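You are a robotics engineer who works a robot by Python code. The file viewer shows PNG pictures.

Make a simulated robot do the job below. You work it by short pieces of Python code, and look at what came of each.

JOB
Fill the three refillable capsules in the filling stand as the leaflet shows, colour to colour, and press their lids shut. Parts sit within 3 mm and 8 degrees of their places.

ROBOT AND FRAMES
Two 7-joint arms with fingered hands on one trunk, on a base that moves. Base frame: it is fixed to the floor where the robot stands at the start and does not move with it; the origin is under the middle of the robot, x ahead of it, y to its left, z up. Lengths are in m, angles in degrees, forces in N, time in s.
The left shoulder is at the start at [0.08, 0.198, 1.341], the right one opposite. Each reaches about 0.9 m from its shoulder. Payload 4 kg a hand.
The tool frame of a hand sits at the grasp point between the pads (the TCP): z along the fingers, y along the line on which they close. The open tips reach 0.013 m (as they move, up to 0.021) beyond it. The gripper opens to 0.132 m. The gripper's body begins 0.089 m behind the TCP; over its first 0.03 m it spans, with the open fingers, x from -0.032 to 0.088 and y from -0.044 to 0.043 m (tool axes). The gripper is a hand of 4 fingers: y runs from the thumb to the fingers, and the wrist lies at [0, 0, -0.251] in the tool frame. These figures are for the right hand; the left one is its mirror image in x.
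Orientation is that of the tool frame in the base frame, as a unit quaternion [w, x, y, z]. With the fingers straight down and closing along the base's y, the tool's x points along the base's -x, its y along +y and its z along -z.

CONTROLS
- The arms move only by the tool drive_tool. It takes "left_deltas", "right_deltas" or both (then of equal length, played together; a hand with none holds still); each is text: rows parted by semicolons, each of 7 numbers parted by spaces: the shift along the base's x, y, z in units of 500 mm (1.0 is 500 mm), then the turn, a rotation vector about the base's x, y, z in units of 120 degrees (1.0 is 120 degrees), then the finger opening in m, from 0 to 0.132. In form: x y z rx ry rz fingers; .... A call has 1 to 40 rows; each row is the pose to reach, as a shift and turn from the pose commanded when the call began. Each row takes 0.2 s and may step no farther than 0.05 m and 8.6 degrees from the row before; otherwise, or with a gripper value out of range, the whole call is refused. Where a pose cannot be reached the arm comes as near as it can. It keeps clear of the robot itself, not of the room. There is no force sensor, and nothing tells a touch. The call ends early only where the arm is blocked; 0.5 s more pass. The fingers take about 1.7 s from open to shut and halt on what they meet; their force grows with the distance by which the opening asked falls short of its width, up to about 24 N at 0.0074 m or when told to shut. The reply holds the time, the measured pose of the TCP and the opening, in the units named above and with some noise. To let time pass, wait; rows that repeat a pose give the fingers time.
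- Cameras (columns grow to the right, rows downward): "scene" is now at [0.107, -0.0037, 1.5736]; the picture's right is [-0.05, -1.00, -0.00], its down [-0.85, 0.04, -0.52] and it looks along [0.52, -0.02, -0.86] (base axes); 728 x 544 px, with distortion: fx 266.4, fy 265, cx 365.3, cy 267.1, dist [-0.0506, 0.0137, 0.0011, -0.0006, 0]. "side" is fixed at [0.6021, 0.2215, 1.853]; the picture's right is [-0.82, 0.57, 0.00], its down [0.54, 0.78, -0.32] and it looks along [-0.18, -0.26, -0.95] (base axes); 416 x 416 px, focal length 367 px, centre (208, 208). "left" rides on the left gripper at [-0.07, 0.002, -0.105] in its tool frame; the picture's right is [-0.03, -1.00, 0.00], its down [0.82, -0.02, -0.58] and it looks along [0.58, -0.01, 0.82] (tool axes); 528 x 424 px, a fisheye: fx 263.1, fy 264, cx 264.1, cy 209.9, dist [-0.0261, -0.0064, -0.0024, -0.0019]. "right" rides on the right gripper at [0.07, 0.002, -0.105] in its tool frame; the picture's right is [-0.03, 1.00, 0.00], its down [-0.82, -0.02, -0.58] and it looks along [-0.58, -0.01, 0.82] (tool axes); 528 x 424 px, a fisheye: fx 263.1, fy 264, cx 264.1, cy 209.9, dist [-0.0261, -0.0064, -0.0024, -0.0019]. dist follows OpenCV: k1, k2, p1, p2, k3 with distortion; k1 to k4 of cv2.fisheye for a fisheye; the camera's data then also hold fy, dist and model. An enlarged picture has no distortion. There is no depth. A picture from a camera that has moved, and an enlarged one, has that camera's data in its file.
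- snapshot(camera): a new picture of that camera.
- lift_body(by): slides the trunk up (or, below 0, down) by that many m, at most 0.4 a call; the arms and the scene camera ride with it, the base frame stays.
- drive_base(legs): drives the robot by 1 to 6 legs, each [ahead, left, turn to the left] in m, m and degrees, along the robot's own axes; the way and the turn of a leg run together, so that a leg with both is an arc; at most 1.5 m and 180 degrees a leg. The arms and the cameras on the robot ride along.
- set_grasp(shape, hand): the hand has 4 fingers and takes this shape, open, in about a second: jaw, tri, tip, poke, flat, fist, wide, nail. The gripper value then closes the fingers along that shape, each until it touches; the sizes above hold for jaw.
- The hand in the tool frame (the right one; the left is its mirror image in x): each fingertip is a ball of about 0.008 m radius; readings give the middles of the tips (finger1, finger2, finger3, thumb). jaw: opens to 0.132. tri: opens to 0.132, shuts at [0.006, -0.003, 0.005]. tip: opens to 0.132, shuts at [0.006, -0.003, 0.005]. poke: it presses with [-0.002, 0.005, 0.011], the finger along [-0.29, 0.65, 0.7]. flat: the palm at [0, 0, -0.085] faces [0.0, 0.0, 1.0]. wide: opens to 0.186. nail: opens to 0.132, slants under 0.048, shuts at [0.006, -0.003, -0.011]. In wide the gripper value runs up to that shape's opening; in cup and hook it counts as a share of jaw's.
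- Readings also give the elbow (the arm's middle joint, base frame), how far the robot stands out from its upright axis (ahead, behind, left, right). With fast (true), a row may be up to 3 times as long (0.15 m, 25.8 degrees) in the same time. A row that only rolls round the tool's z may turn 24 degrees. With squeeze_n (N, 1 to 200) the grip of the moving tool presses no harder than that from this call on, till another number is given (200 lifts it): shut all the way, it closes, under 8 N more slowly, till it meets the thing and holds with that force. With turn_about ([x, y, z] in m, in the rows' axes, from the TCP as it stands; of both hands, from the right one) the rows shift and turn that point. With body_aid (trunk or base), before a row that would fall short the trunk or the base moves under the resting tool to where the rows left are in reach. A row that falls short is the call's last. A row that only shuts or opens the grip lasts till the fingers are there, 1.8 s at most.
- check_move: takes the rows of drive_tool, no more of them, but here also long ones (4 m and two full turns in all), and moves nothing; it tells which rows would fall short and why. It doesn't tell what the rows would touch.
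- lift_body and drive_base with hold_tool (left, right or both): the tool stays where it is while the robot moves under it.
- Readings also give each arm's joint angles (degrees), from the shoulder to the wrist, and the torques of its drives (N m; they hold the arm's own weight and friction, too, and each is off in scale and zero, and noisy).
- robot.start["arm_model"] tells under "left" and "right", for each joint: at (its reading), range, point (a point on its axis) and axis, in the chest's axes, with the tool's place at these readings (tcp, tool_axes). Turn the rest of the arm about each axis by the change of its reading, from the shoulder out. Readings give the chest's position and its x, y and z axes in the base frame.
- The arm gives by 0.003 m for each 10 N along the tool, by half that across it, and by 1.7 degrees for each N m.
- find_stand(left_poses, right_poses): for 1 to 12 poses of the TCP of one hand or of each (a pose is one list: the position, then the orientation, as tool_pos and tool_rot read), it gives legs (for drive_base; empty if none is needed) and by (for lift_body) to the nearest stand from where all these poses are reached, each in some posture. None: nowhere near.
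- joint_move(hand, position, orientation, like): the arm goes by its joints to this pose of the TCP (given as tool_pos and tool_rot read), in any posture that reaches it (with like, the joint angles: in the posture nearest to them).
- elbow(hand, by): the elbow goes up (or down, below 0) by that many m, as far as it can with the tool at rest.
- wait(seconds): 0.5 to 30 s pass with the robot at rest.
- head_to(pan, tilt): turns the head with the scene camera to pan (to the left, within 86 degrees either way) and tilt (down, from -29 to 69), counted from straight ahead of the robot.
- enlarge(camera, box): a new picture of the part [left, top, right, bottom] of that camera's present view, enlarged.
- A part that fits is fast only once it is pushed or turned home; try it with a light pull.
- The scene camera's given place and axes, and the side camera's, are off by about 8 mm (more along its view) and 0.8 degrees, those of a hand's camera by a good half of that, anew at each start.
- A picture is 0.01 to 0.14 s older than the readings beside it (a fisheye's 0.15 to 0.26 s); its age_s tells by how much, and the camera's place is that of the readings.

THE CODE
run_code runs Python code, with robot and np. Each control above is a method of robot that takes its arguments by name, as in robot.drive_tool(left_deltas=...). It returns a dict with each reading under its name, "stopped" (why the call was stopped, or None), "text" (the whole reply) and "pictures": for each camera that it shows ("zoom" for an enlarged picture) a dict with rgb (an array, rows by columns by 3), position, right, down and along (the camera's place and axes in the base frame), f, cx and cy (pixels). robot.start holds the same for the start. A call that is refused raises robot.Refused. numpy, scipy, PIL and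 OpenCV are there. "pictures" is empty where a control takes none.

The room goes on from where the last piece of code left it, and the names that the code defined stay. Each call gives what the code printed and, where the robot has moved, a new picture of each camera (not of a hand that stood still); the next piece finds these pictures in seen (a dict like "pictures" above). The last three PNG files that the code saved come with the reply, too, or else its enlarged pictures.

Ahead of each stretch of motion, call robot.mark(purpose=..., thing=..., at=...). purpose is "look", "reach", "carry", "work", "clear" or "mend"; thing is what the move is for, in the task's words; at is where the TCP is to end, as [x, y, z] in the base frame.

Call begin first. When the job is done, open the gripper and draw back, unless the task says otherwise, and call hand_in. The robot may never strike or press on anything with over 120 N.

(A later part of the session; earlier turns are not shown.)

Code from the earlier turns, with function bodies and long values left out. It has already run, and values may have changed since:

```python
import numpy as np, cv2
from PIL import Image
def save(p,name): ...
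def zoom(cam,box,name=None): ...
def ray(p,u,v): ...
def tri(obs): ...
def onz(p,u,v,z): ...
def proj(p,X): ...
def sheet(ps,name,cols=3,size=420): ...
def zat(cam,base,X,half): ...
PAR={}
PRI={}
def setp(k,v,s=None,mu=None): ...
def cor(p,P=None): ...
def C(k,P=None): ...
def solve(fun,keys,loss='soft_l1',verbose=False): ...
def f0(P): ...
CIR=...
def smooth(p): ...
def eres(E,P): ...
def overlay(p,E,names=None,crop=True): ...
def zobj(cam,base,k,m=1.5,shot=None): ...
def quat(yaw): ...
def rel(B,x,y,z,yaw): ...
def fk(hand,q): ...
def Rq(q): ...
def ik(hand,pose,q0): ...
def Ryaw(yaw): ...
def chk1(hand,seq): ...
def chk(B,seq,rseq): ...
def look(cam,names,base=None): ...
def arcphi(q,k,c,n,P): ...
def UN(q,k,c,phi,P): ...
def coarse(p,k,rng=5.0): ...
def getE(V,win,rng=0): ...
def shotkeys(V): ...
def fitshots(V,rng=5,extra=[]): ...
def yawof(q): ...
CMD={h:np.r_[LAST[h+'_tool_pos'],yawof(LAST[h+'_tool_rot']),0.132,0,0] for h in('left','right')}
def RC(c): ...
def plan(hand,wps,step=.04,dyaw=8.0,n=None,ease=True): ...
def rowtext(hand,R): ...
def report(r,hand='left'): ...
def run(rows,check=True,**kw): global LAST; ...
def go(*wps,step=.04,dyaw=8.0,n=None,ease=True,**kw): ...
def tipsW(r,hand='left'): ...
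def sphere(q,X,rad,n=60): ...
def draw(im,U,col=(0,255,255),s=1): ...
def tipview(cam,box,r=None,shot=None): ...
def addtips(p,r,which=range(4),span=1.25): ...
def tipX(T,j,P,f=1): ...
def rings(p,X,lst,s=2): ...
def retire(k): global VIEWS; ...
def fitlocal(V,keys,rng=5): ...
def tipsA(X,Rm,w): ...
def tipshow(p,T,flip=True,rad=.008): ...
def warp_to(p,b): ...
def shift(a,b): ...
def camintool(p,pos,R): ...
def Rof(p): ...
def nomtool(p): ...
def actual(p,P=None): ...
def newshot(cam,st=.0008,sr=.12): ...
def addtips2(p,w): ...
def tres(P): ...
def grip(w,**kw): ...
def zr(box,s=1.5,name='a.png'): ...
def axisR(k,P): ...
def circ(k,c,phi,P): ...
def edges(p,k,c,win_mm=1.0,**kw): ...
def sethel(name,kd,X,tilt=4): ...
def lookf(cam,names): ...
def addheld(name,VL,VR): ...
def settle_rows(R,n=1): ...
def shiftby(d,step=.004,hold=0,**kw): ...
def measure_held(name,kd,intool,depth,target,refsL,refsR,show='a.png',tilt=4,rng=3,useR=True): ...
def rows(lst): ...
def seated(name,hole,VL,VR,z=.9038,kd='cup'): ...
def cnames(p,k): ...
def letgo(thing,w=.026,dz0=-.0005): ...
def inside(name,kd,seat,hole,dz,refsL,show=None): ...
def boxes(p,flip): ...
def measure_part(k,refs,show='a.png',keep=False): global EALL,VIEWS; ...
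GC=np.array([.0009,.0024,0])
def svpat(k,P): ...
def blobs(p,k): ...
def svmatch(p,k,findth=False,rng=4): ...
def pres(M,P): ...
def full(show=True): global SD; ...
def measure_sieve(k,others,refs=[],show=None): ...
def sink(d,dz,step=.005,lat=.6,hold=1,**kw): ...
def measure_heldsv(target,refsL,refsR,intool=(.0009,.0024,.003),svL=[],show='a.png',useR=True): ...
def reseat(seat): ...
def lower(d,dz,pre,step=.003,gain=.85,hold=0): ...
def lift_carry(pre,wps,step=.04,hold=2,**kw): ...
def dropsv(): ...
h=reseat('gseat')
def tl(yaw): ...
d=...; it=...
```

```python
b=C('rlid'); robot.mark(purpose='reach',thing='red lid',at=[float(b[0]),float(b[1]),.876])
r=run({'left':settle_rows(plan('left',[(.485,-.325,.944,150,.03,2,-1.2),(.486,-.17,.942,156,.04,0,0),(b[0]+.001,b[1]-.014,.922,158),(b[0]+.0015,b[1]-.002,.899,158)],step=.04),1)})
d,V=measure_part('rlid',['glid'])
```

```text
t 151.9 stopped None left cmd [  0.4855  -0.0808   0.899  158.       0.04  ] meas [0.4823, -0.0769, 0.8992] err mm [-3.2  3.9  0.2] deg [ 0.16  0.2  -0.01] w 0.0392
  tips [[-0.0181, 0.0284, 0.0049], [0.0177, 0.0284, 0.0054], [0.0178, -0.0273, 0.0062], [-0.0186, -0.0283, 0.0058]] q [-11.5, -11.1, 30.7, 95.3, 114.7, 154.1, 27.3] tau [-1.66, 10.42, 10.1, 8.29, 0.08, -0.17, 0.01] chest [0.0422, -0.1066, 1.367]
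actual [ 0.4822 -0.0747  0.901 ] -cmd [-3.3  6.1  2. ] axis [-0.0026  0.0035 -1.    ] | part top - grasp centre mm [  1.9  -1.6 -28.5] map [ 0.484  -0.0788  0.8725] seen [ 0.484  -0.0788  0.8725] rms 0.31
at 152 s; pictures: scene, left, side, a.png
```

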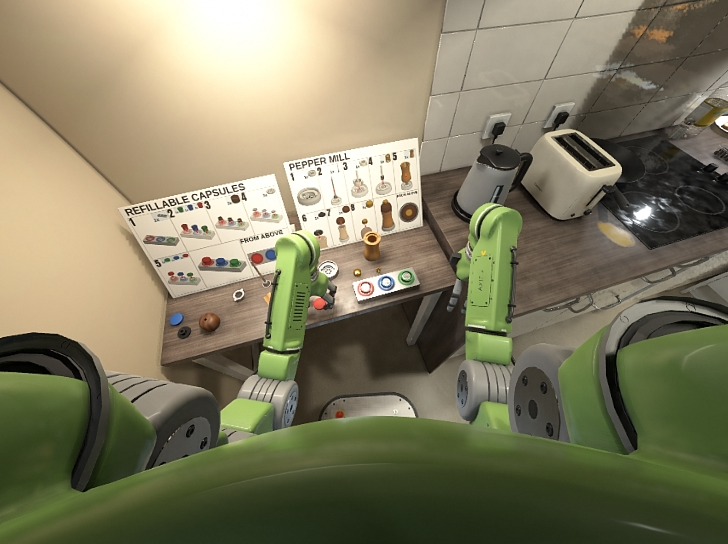

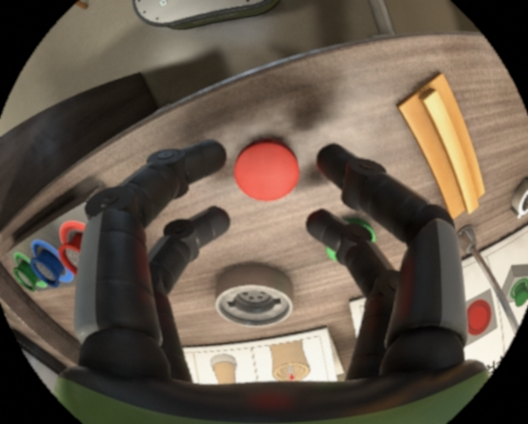

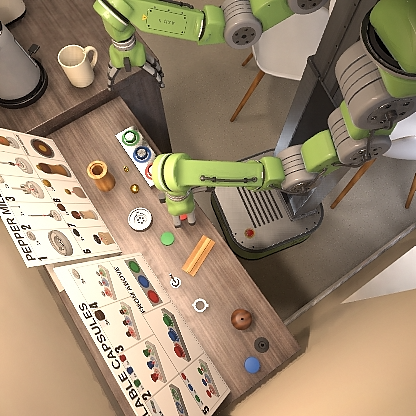

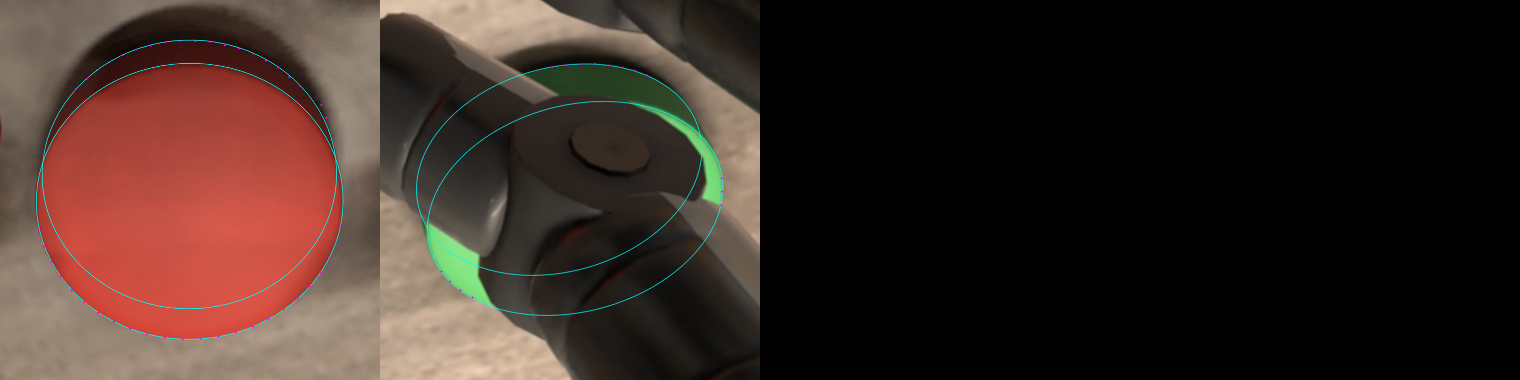

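```python
r=sink(d,-.0248,step=.004,lat=.4)
d,V=measure_part('rlid',['glid'],show=None)
p=zoom('left',[200,120,340,260]); sheet([p,zr([300,328,352,368],name=None)],'b.png',2,760)
```

```text
t 153.8 stopped None left cmd [  0.4863  -0.0814   0.8742 158.       0.04  ] meas [0.4854, -0.0794, 0.8761] err mm [-0.9  2.   1.9] deg [ 0.16  0.2  -0.15] w 0.0392
  tips [[-0.0181, 0.0284, 0.0049], [0.0177, 0.0284, 0.0054], [0.0178, -0.0273, 0.0062], [-0.0186, -0.0283, 0.0058]] q [-11.6, -8.0, 23.8, 95.9, 121.3, 146.1, 33.9] tau [-0.76, 10.34, 9.83, 8.62, 0.16, -0.27, 0.03] chest [0.0421, -0.1066, 1.367]
actual [ 0.4852 -0.0766  0.878 ] -cmd [-1.1  4.8  3.8] axis [-0.0033  0.0044 -1.    ] | part top - grasp centre mm [-1.1  0.4 -5.5] map [ 0.484  -0.0788  0.8725] seen [ 0.484  -0.0788  0.8725] rms 0.46
at 154 s; pictures: scene, left, side, b.png
```

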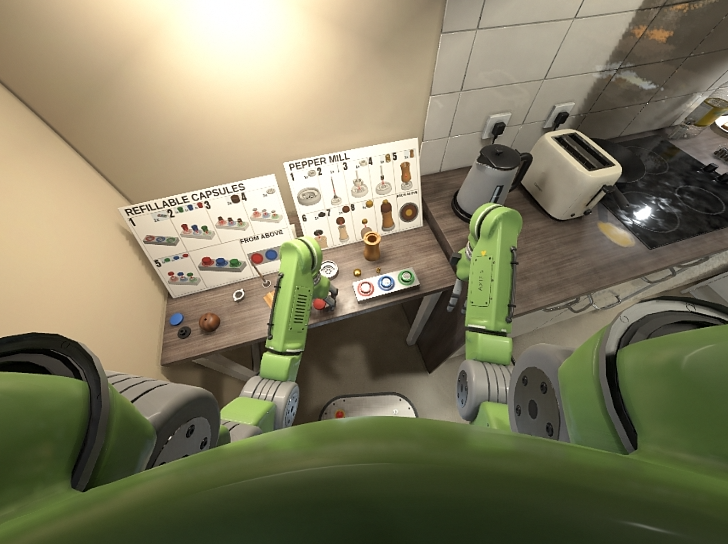

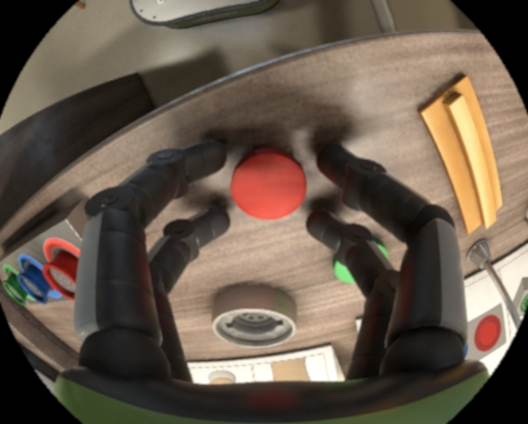

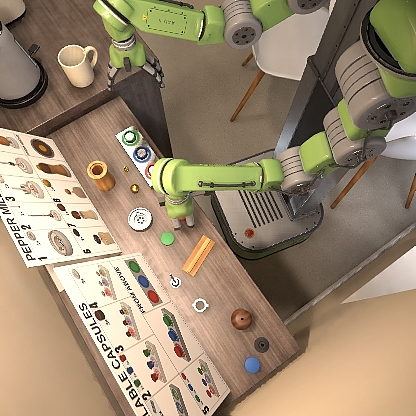

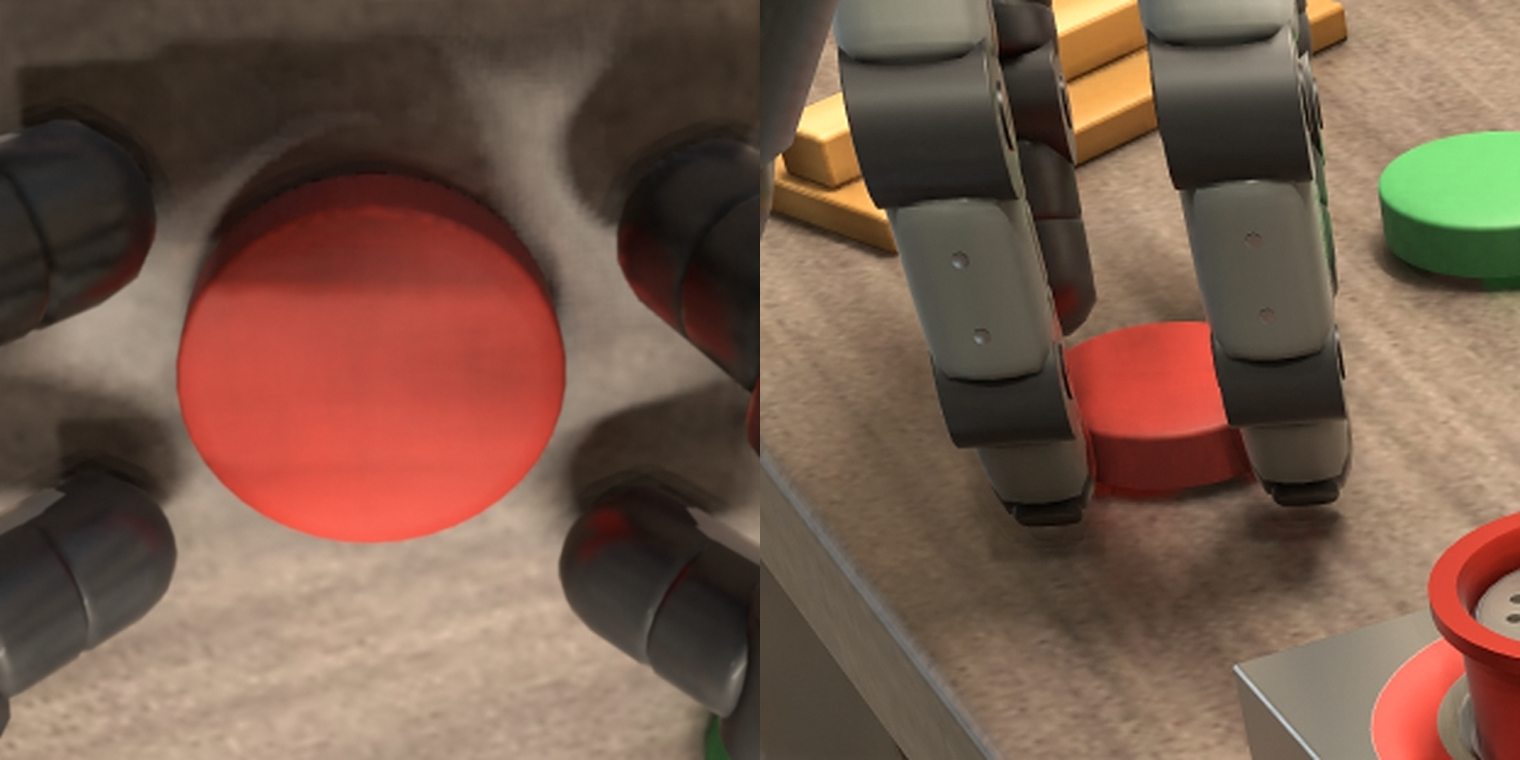

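```python
print(GC)
p=robot.snapshot(camera='left')['pictures']['left']; Image.fromarray(p['rgb']).save('l.png')
p=robot.snapshot(camera='right')['pictures']['right']; Image.fromarray(p['rgb'][::-1,::-1]).save('r.png')
zr([290,318,362,378],name='a.png');
```

```text
[0.0009 0.0024 0.    ]
at 154 s; pictures: l.png, r.png, a.png
```

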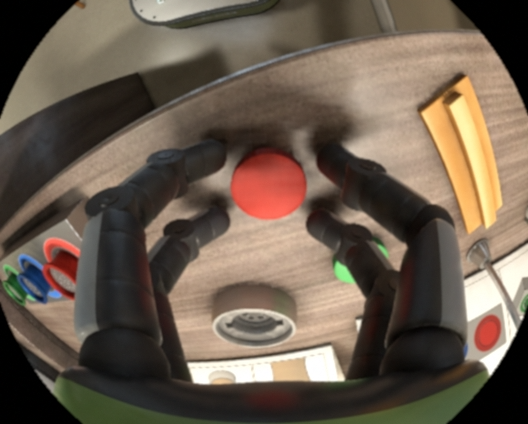

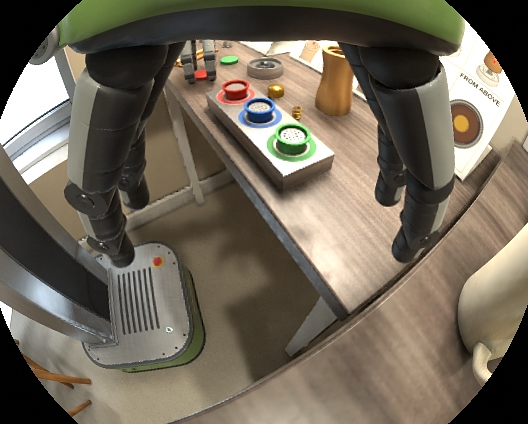

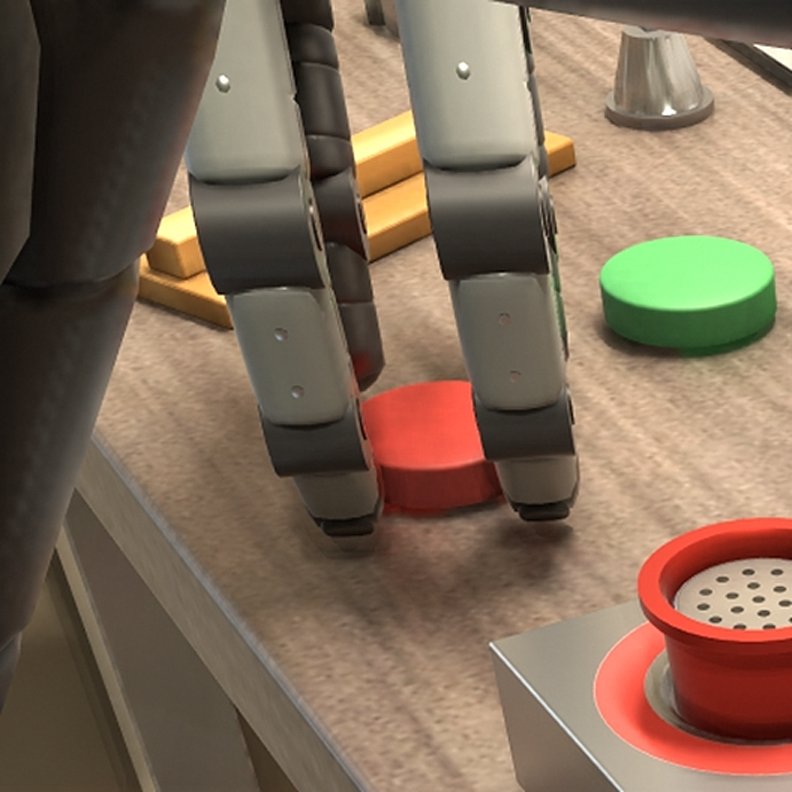

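```python
r=run({'left':rows([(0,0,-.001,.032),(0,0,-.0013,.025),(0,0,-.0013,.017)])},squeeze_n=7)
d,it,VV=measure_held('heldr','lid',(0.001,0.002,0.005),.0106,np.array([0.484,-0.0788,.8619]),['redhole','bluehole','glid'],['redhole','bluehole','greenhole','glid'],show='b.png')
zr([290,318,362,378],name='a.png');
```

```text
t 155.3 stopped None left cmd [  0.4863  -0.0814   0.8729 158.       0.017 ] meas [0.4854, -0.0803, 0.875] err mm [-0.9  1.1  2.1] deg [ 0.16  0.2  -0.01] w 0.0218
  tips [[-0.018, 0.0159, 0.0042], [0.018, 0.0121, 0.0036], [0.0181, -0.0164, 0.0044], [-0.0186, -0.0163, 0.0043]] q [-11.6, -8.0, 23.5, 96.0, 121.6, 145.7, 34.3] tau [-0.9, 10.41, 9.89, 8.38, 0.06, -0.14, -0.01] chest [0.0421, -0.1066, 1.367]
actual [ 0.4848 -0.0769  0.8758] -cmd [-1.4  4.5  2.9] axis [-0.0055  0.0041 -1.    ] | held top [ 0.4843 -0.0778  0.873 ] tilt [-0.4 -0.3] in tool [-0.1  1.1  2.8] | bottom-target mm [0.4 0.9 0.5] n [20, 12, 11, 16] rms 0.64
at 155 s; pictures: scene, left, side, b.png, a.png
```

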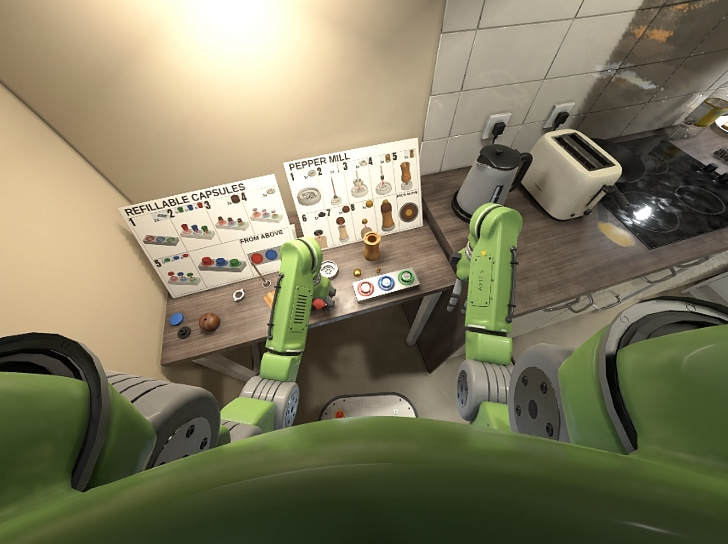

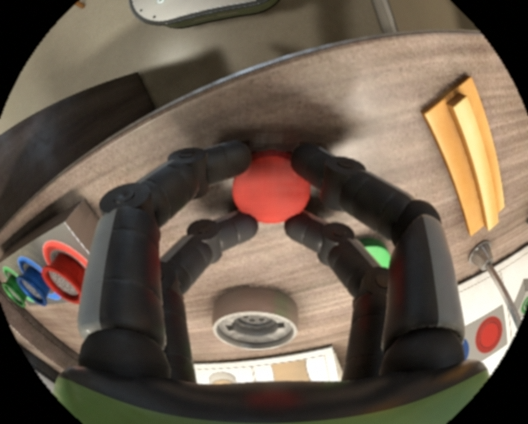

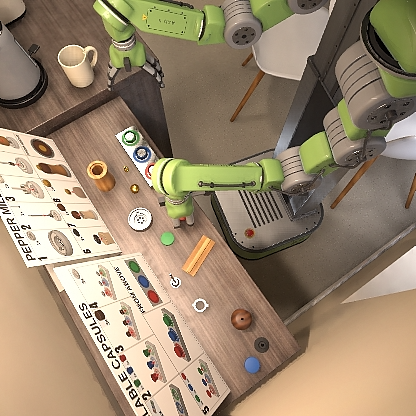

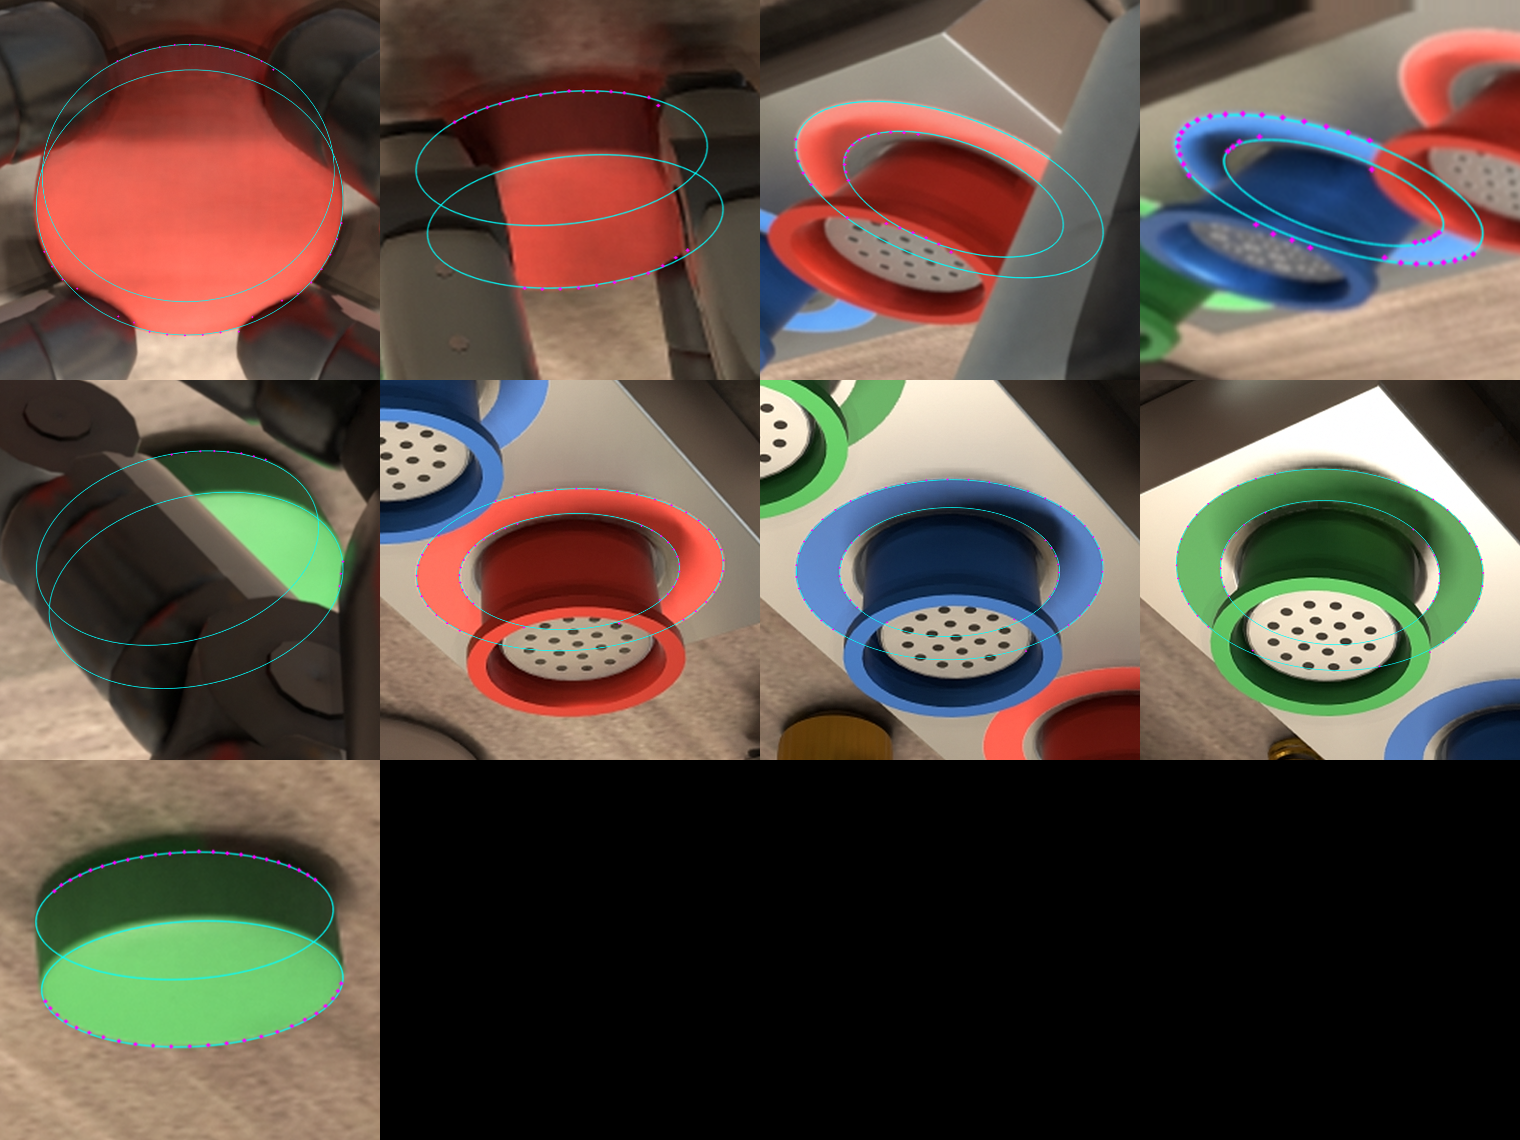

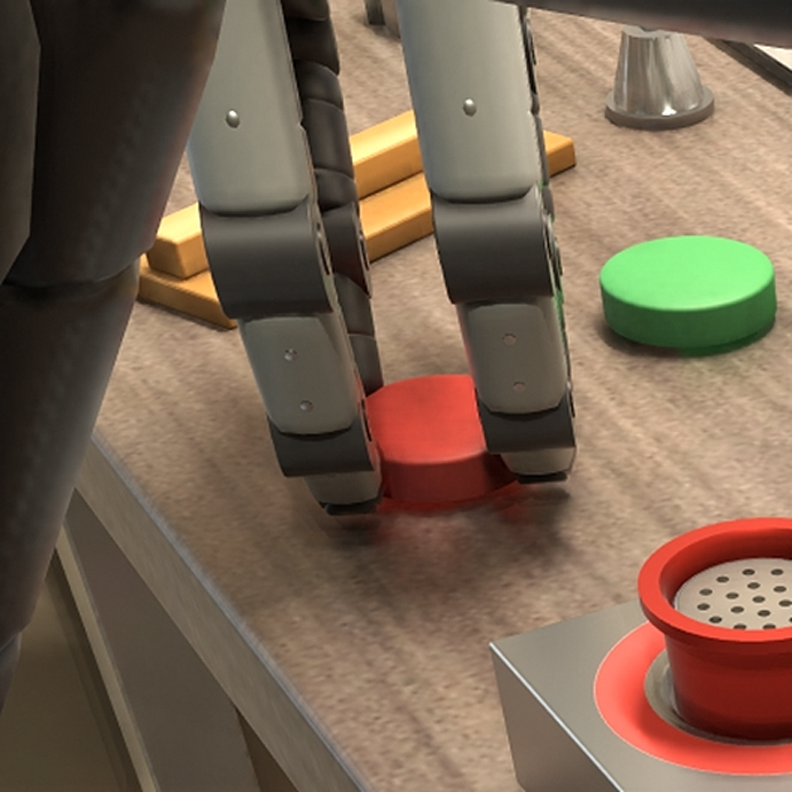

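```python
retire('rlid')
s=reseat('rseat'); print(s)
robot.mark(purpose='carry',thing='red lid',at=[float(s[0]+.0023),float(s[1]-.0023),.9125])
r=lift_carry([(0,0,.004,.017),(0,0,.012,.017)],[(.486,-.10,.915),(s[0]+.0023,s[1]+.035,.935,156),(s[0]+.0023,s[1]-.0023,.9245,155)],step=.03,hold=2)
d,it,VV=measure_held('heldr','lid',it,.0106,s,['redhole','bluehole','greenhole'],['redhole','bluehole','greenhole'],show='b.png')
zr([250,300,330,370],name='a.png');
```

```text
rseat moved [-0.   0.1  0. ] [46, 44]
[ 0.483  -0.2262  0.9036]
t 157.7 stopped None left cmd [  0.4853  -0.2285   0.9245 155.       0.017 ] meas [0.4839, -0.2286, 0.9262] err mm [-1.4 -0.1  1.7] deg [0.25 0.06 0.04] w 0.0217
  tips [[-0.018, 0.0159, 0.0042], [0.0186, 0.0132, 0.0026], [0.0186, -0.0146, 0.0039], [-0.0186, -0.0163, 0.0043]] q [-29.8, 8.3, 23.8, 83.7, 112.4, 156.5, 40.4] tau [-0.69, 14.32, 10.95, 8.43, 0.13, -0.26, 0.05] chest [0.0426, -0.1071, 1.3667]
actual [ 0.4822 -0.2253  0.9248] -cmd [-3.1  3.1  0.3] axis [-0.0035  0.0027 -1.    ] | held top [ 0.4812 -0.2258  0.9228] tilt [0.5 0.8] in tool [-0.7  0.8  1.9] | bottom-target mm [-1.9  0.5  8.6] n [19, 11, 11, 16] rms 0.71
at 158 s; pictures: scene, left, side, b.png, a.png
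```

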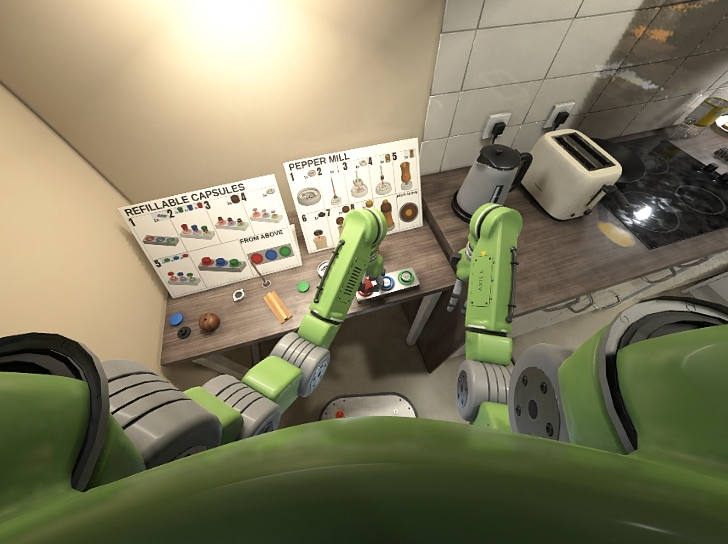

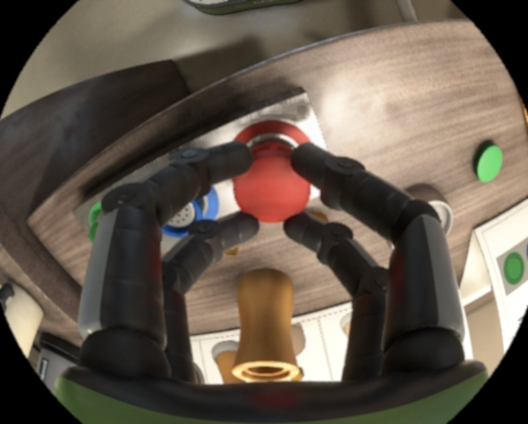

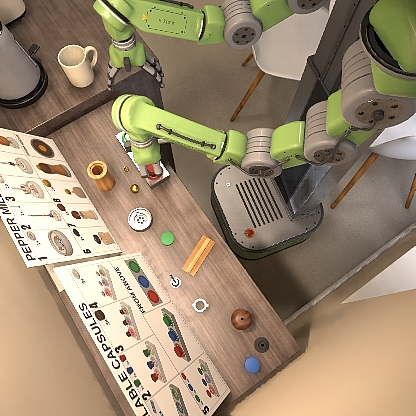

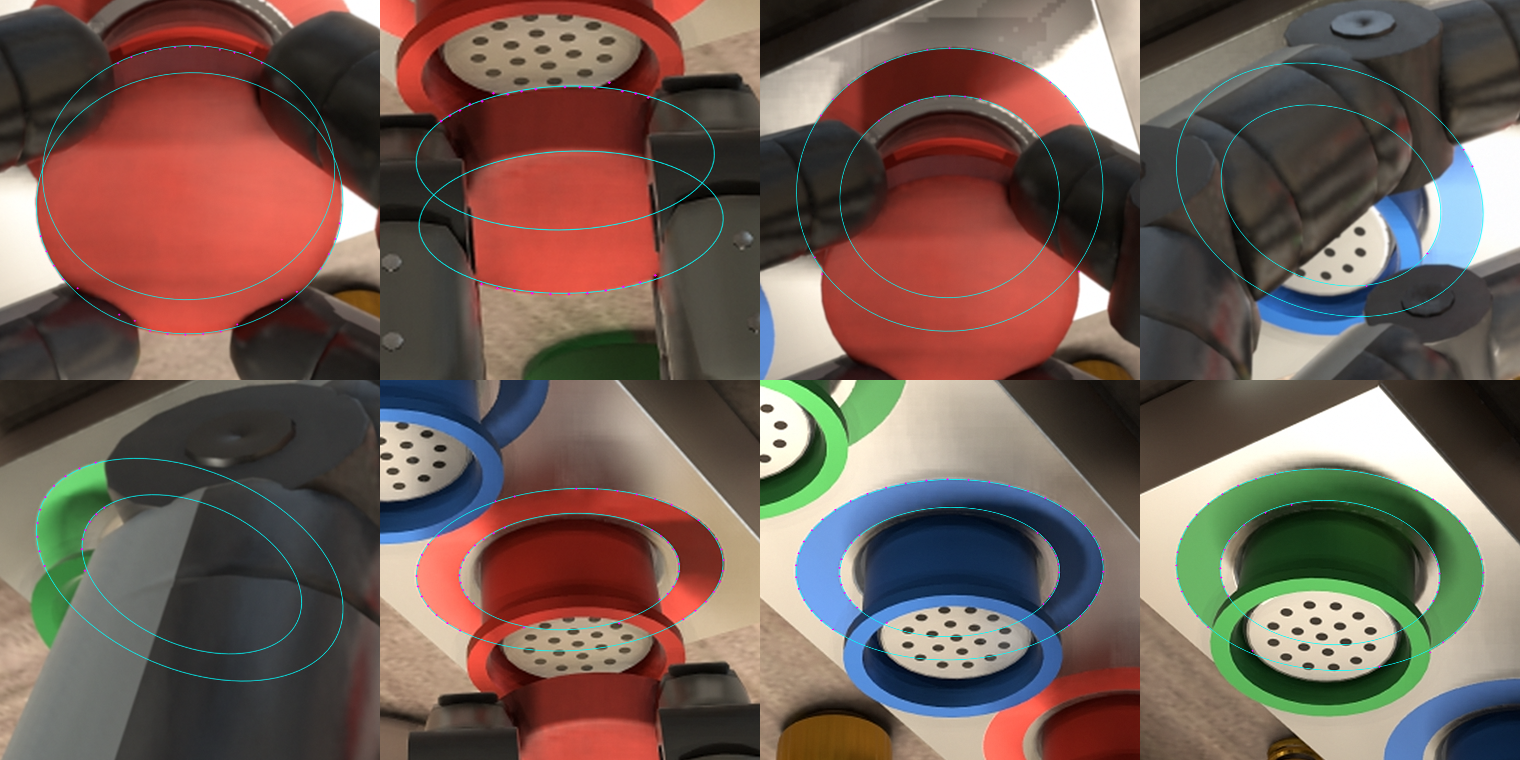

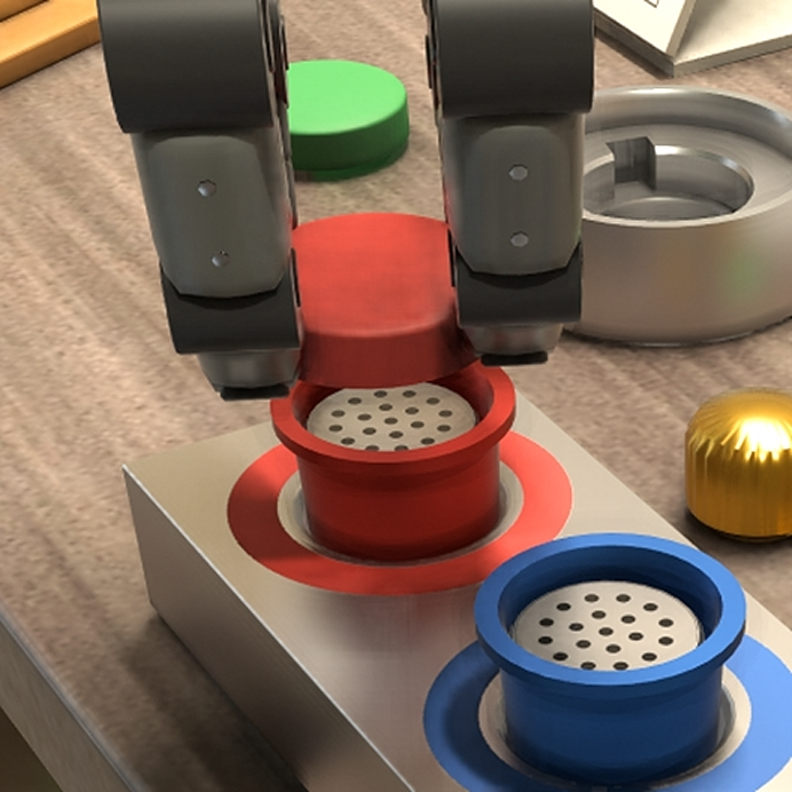

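```python
r=lower(d,.0065,.003,step=.003,gain=.85,hold=1)
d,it,VV=measure_held('heldr','lid',it,.0106,s,['redhole','bluehole','greenhole'],['redhole','bluehole','greenhole'],show='b.png')
zr([262,305,322,358],name='a.png');
```

```text
t 158.8 stopped None left cmd [  0.4869  -0.2289   0.918  155.       0.017 ] meas [0.4856, -0.2284, 0.9187] err mm [-1.3  0.5  0.7] deg [ 0.11 -0.02  0.04] w 0.0217
  tips [[-0.018, 0.0159, 0.0042], [0.0186, 0.0132, 0.0026], [0.0186, -0.0146, 0.0039], [-0.0186, -0.0163, 0.0043]] q [-29.5, 9.4, 21.4, 84.1, 114.8, 153.8, 42.4] tau [-1.23, 14.77, 11.27, 8.12, 0.07, -0.18, 0.01] chest [0.0426, -0.1072, 1.3667]
actual [ 0.4887 -0.2327  0.9159] -cmd [ 1.8 -3.8 -2.1] axis [ 0.0007  0.0118 -0.9999] | held top [ 0.4865 -0.2322  0.9144] tilt [-3.8 -1.7] in tool [-2.2  0.5  1.5] | bottom-target mm [ 3.8 -6.7  0.2] n [19, 9, 1, 14] rms 0.96
at 159 s; pictures: scene, left, side, b.png, a.png
```

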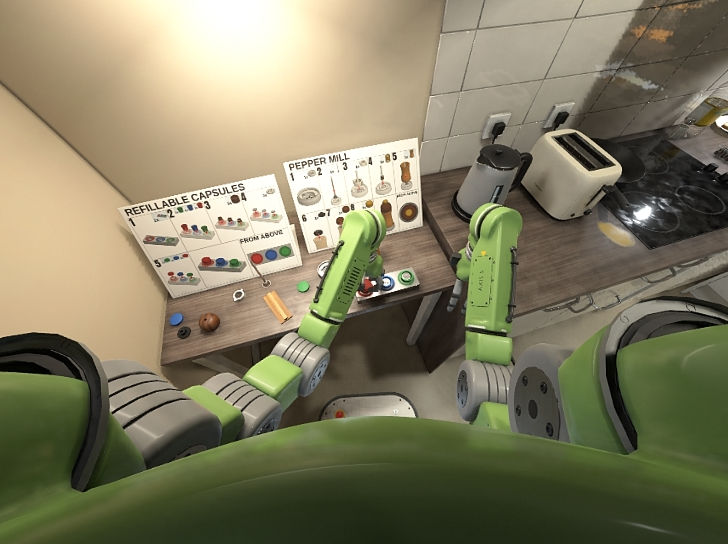

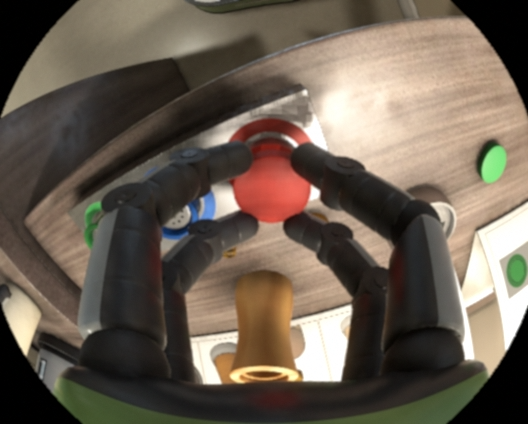

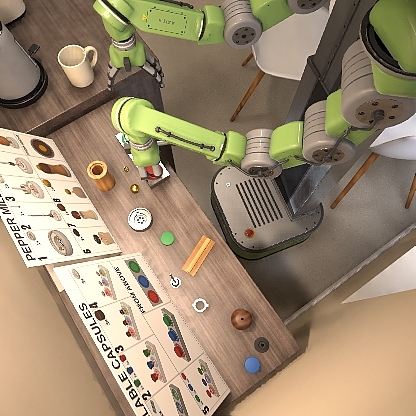

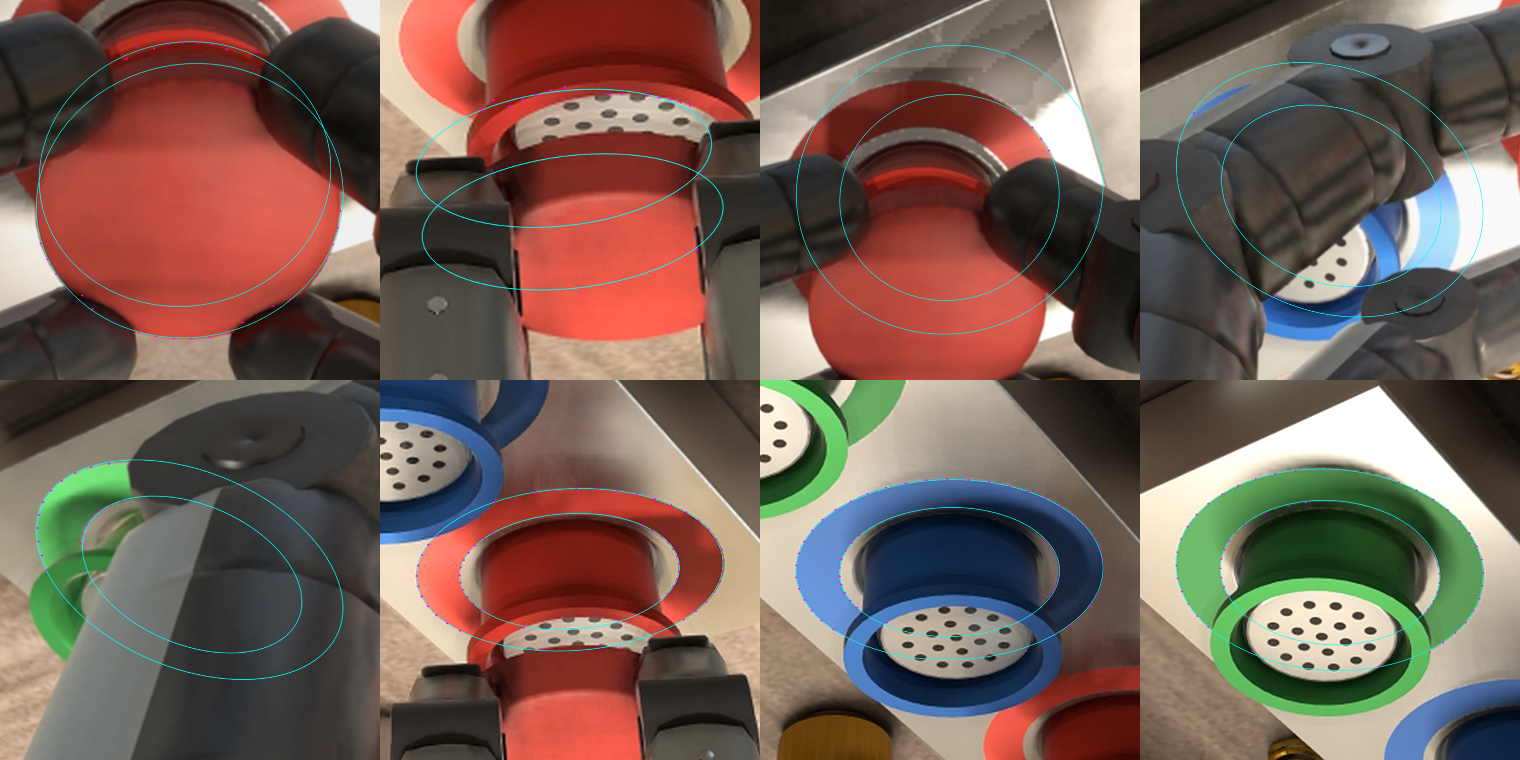

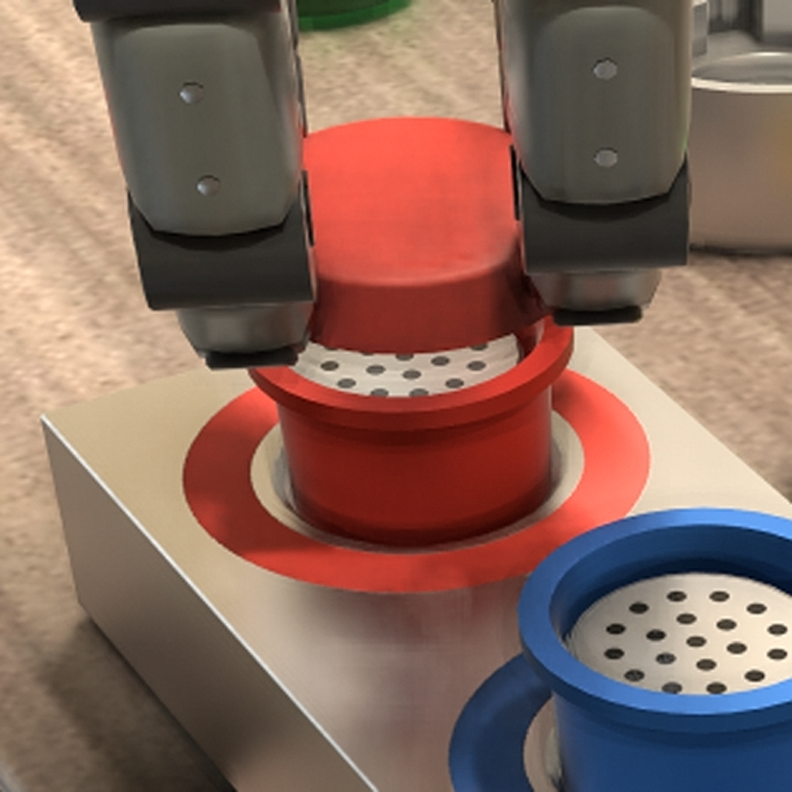

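```python
print(CIR['lid'].keys(), [(k,v[0](PAR)) for k,v in CIR['lid'].items()])
def seedshot(V,off):
    p=V[0][0]; X,_=actual(p); dlt=CMD['left'][:3]+np.array(off)-X; t=Rof(p).T@dlt
    for i in range(3):
        k=f"{p['shot']}.t{i}"; PAR[k]+=float(t[i]); PRI[k]=(PAR[k],PRI[k][1])
def measure_held2(name,intool,target,off,refsL=('redhole','bluehole','greenhole'),refsR=('redhole','bluehole','greenhole'),show='b.png',depth=.0106,rngL=1.5,rng=1.5,tilt=3,tilt0=(0,0)):
    VL=lookf('left',list(refsL)); seedshot(VL,off); VR=lookf('right',list(refsR)) if refsR else []
    EL=fitlocal(VL,shotkeys(VL),rngL); ER=fitlocal(VR,shotkeys(VR),3) if VR else []
    X,Rm=actual(VL[0][0]); hk=sethel(name,'lid',X+Rm@np.array(intool),tilt)
    PAR[name+'.tx'],PAR[name+'.ty']=map(float,np.radians(tilt0))
    VH=addheld(name,VL,VR); EH=fitlocal(VH,hk,rng)
    bot=C(name)+axisR(name,PAR)@[0,0,-depth]; d=bot-target
    print('actual',X,'-cmd',np.round((X-CMD['left'][:3])*1000,1),'axis',Rm[:,2],'| held top',C(name),'tilt',np.round(np.degrees([PAR[name+'.tx'],PAR[name+'.ty']]),1),'in tool',np.round(Rm.T@(C(name)-X)*1000,1),'| bottom-target mm',np.round(d*1000,1),'n',[len(e['phi']) for e in EH],[len(e['phi']) for e in EL],'rms',round(float(np.sqrt(np.mean(eres(EH,PAR)**2))),2),round(float(np.sqrt(np.mean(eres(EL,PAR)**2))),2))
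    if show: sheet([overlay(p,EL+ER+EH) for p,k in VH+VL+VR],show,4,380)
    return d,Rm.T@(C(name)-X),X-CMD['left'][:3],(VL,VR,EL,ER,VH,EH)
d,it,off,VV=measure_held2('heldr',(-.0007,.0008,.0019),s,(-.003,.0035,0.001))
```

```text
dict_keys(['top', 'bot']) [('top', (0.01855272415258741, -0.0009853863697589834)), ('bot', (0.01855272415258741, -0.008513068327654309))]
actual [ 0.4848 -0.2251  0.9203] -cmd [-2.2  3.8  2.3] axis [-0.0029  0.0023 -1.    ] | held top [ 0.4836 -0.2255  0.9179] tilt [0.3 0.1] in tool [-0.9  0.9  2.4] | bottom-target mm [0.6 0.7 3.6] n [20, 11, 10, 17] [14, 11, 7, 3, 13, 10] rms 0.99 0.67
at 159 s; pictures: b.png
```

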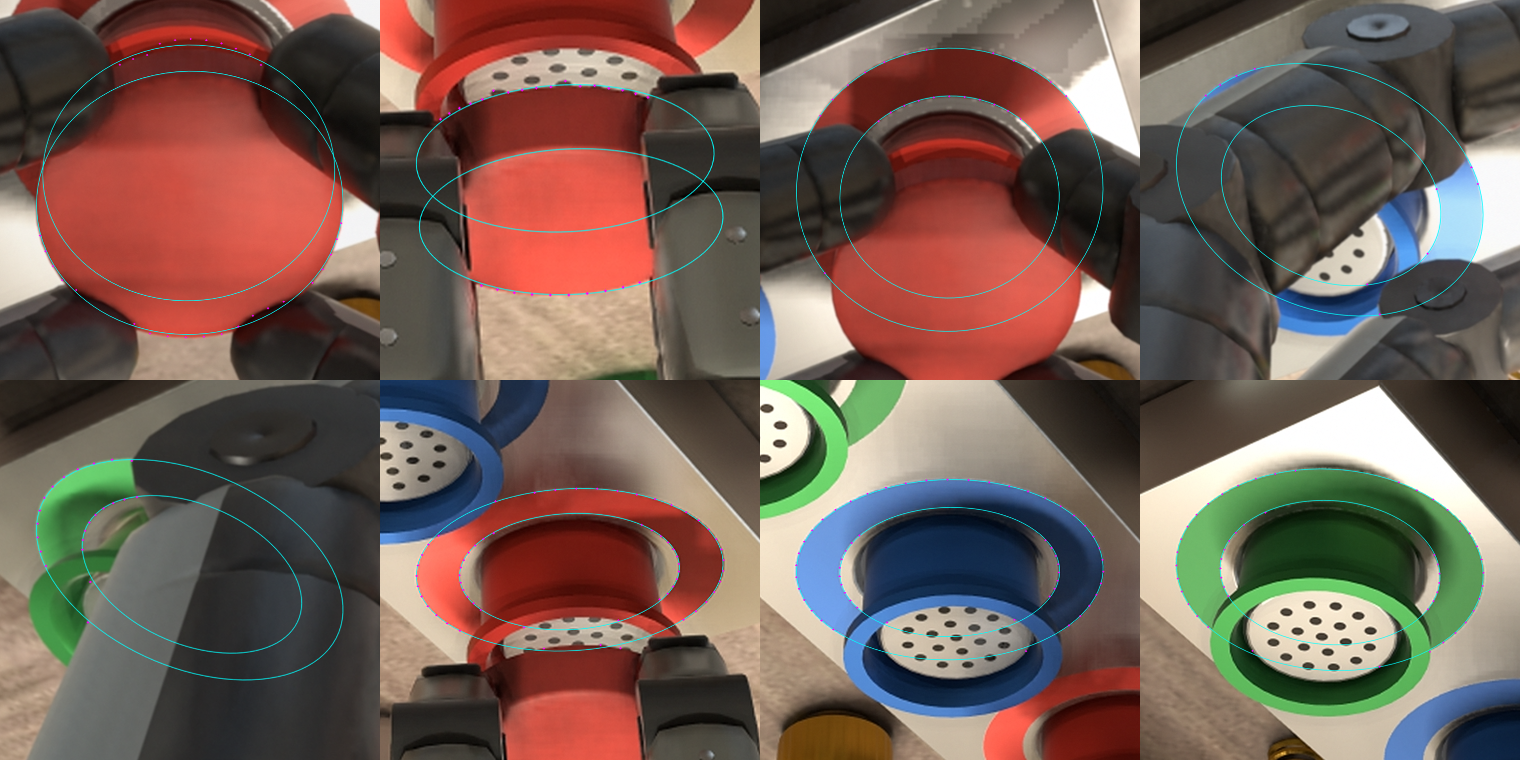

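```python
r=lower(d,.0068,.002,step=.003,gain=.6,hold=1)
d,it,off,VV=measure_held2('heldr',it,s,off)
zr([262,305,322,358],name='a.png');
```

```text
t 159.9 stopped None left cmd [  0.4866  -0.2293   0.9112 155.       0.017 ] meas [0.4862, -0.2286, 0.9137] err mm [-0.4  0.7  2.5] deg [ 0.11 -0.02  0.04] w 0.0222
  tips [[-0.0182, 0.0157, 0.0029], [0.0179, 0.0117, 0.0031], [0.0186, -0.0146, 0.0039], [-0.0186, -0.0163, 0.0043]] q [-29.6, 9.9, 19.8, 84.5, 116.5, 151.9, 44.2] tau [-0.51, 14.04, 10.66, 8.21, 0.12, -0.3, 0.03] chest [0.0424, -0.107, 1.3667]
actual [ 0.4844 -0.226   0.9143] -cmd [-2.2  3.3  3.1] axis [-0.0018  0.0007 -1.    ] | held top [ 0.4835 -0.2263  0.912 ] tilt [-0.1  0. ] in tool [-0.7  0.7  2.3] | bottom-target mm [ 0.5 -0.2 -2.2] n [19, 11, 11, 18] [16, 13, 3, 3, 12, 10] rms 0.65 0.46
at 160 s; pictures: scene, left, side, b.png, a.png
```

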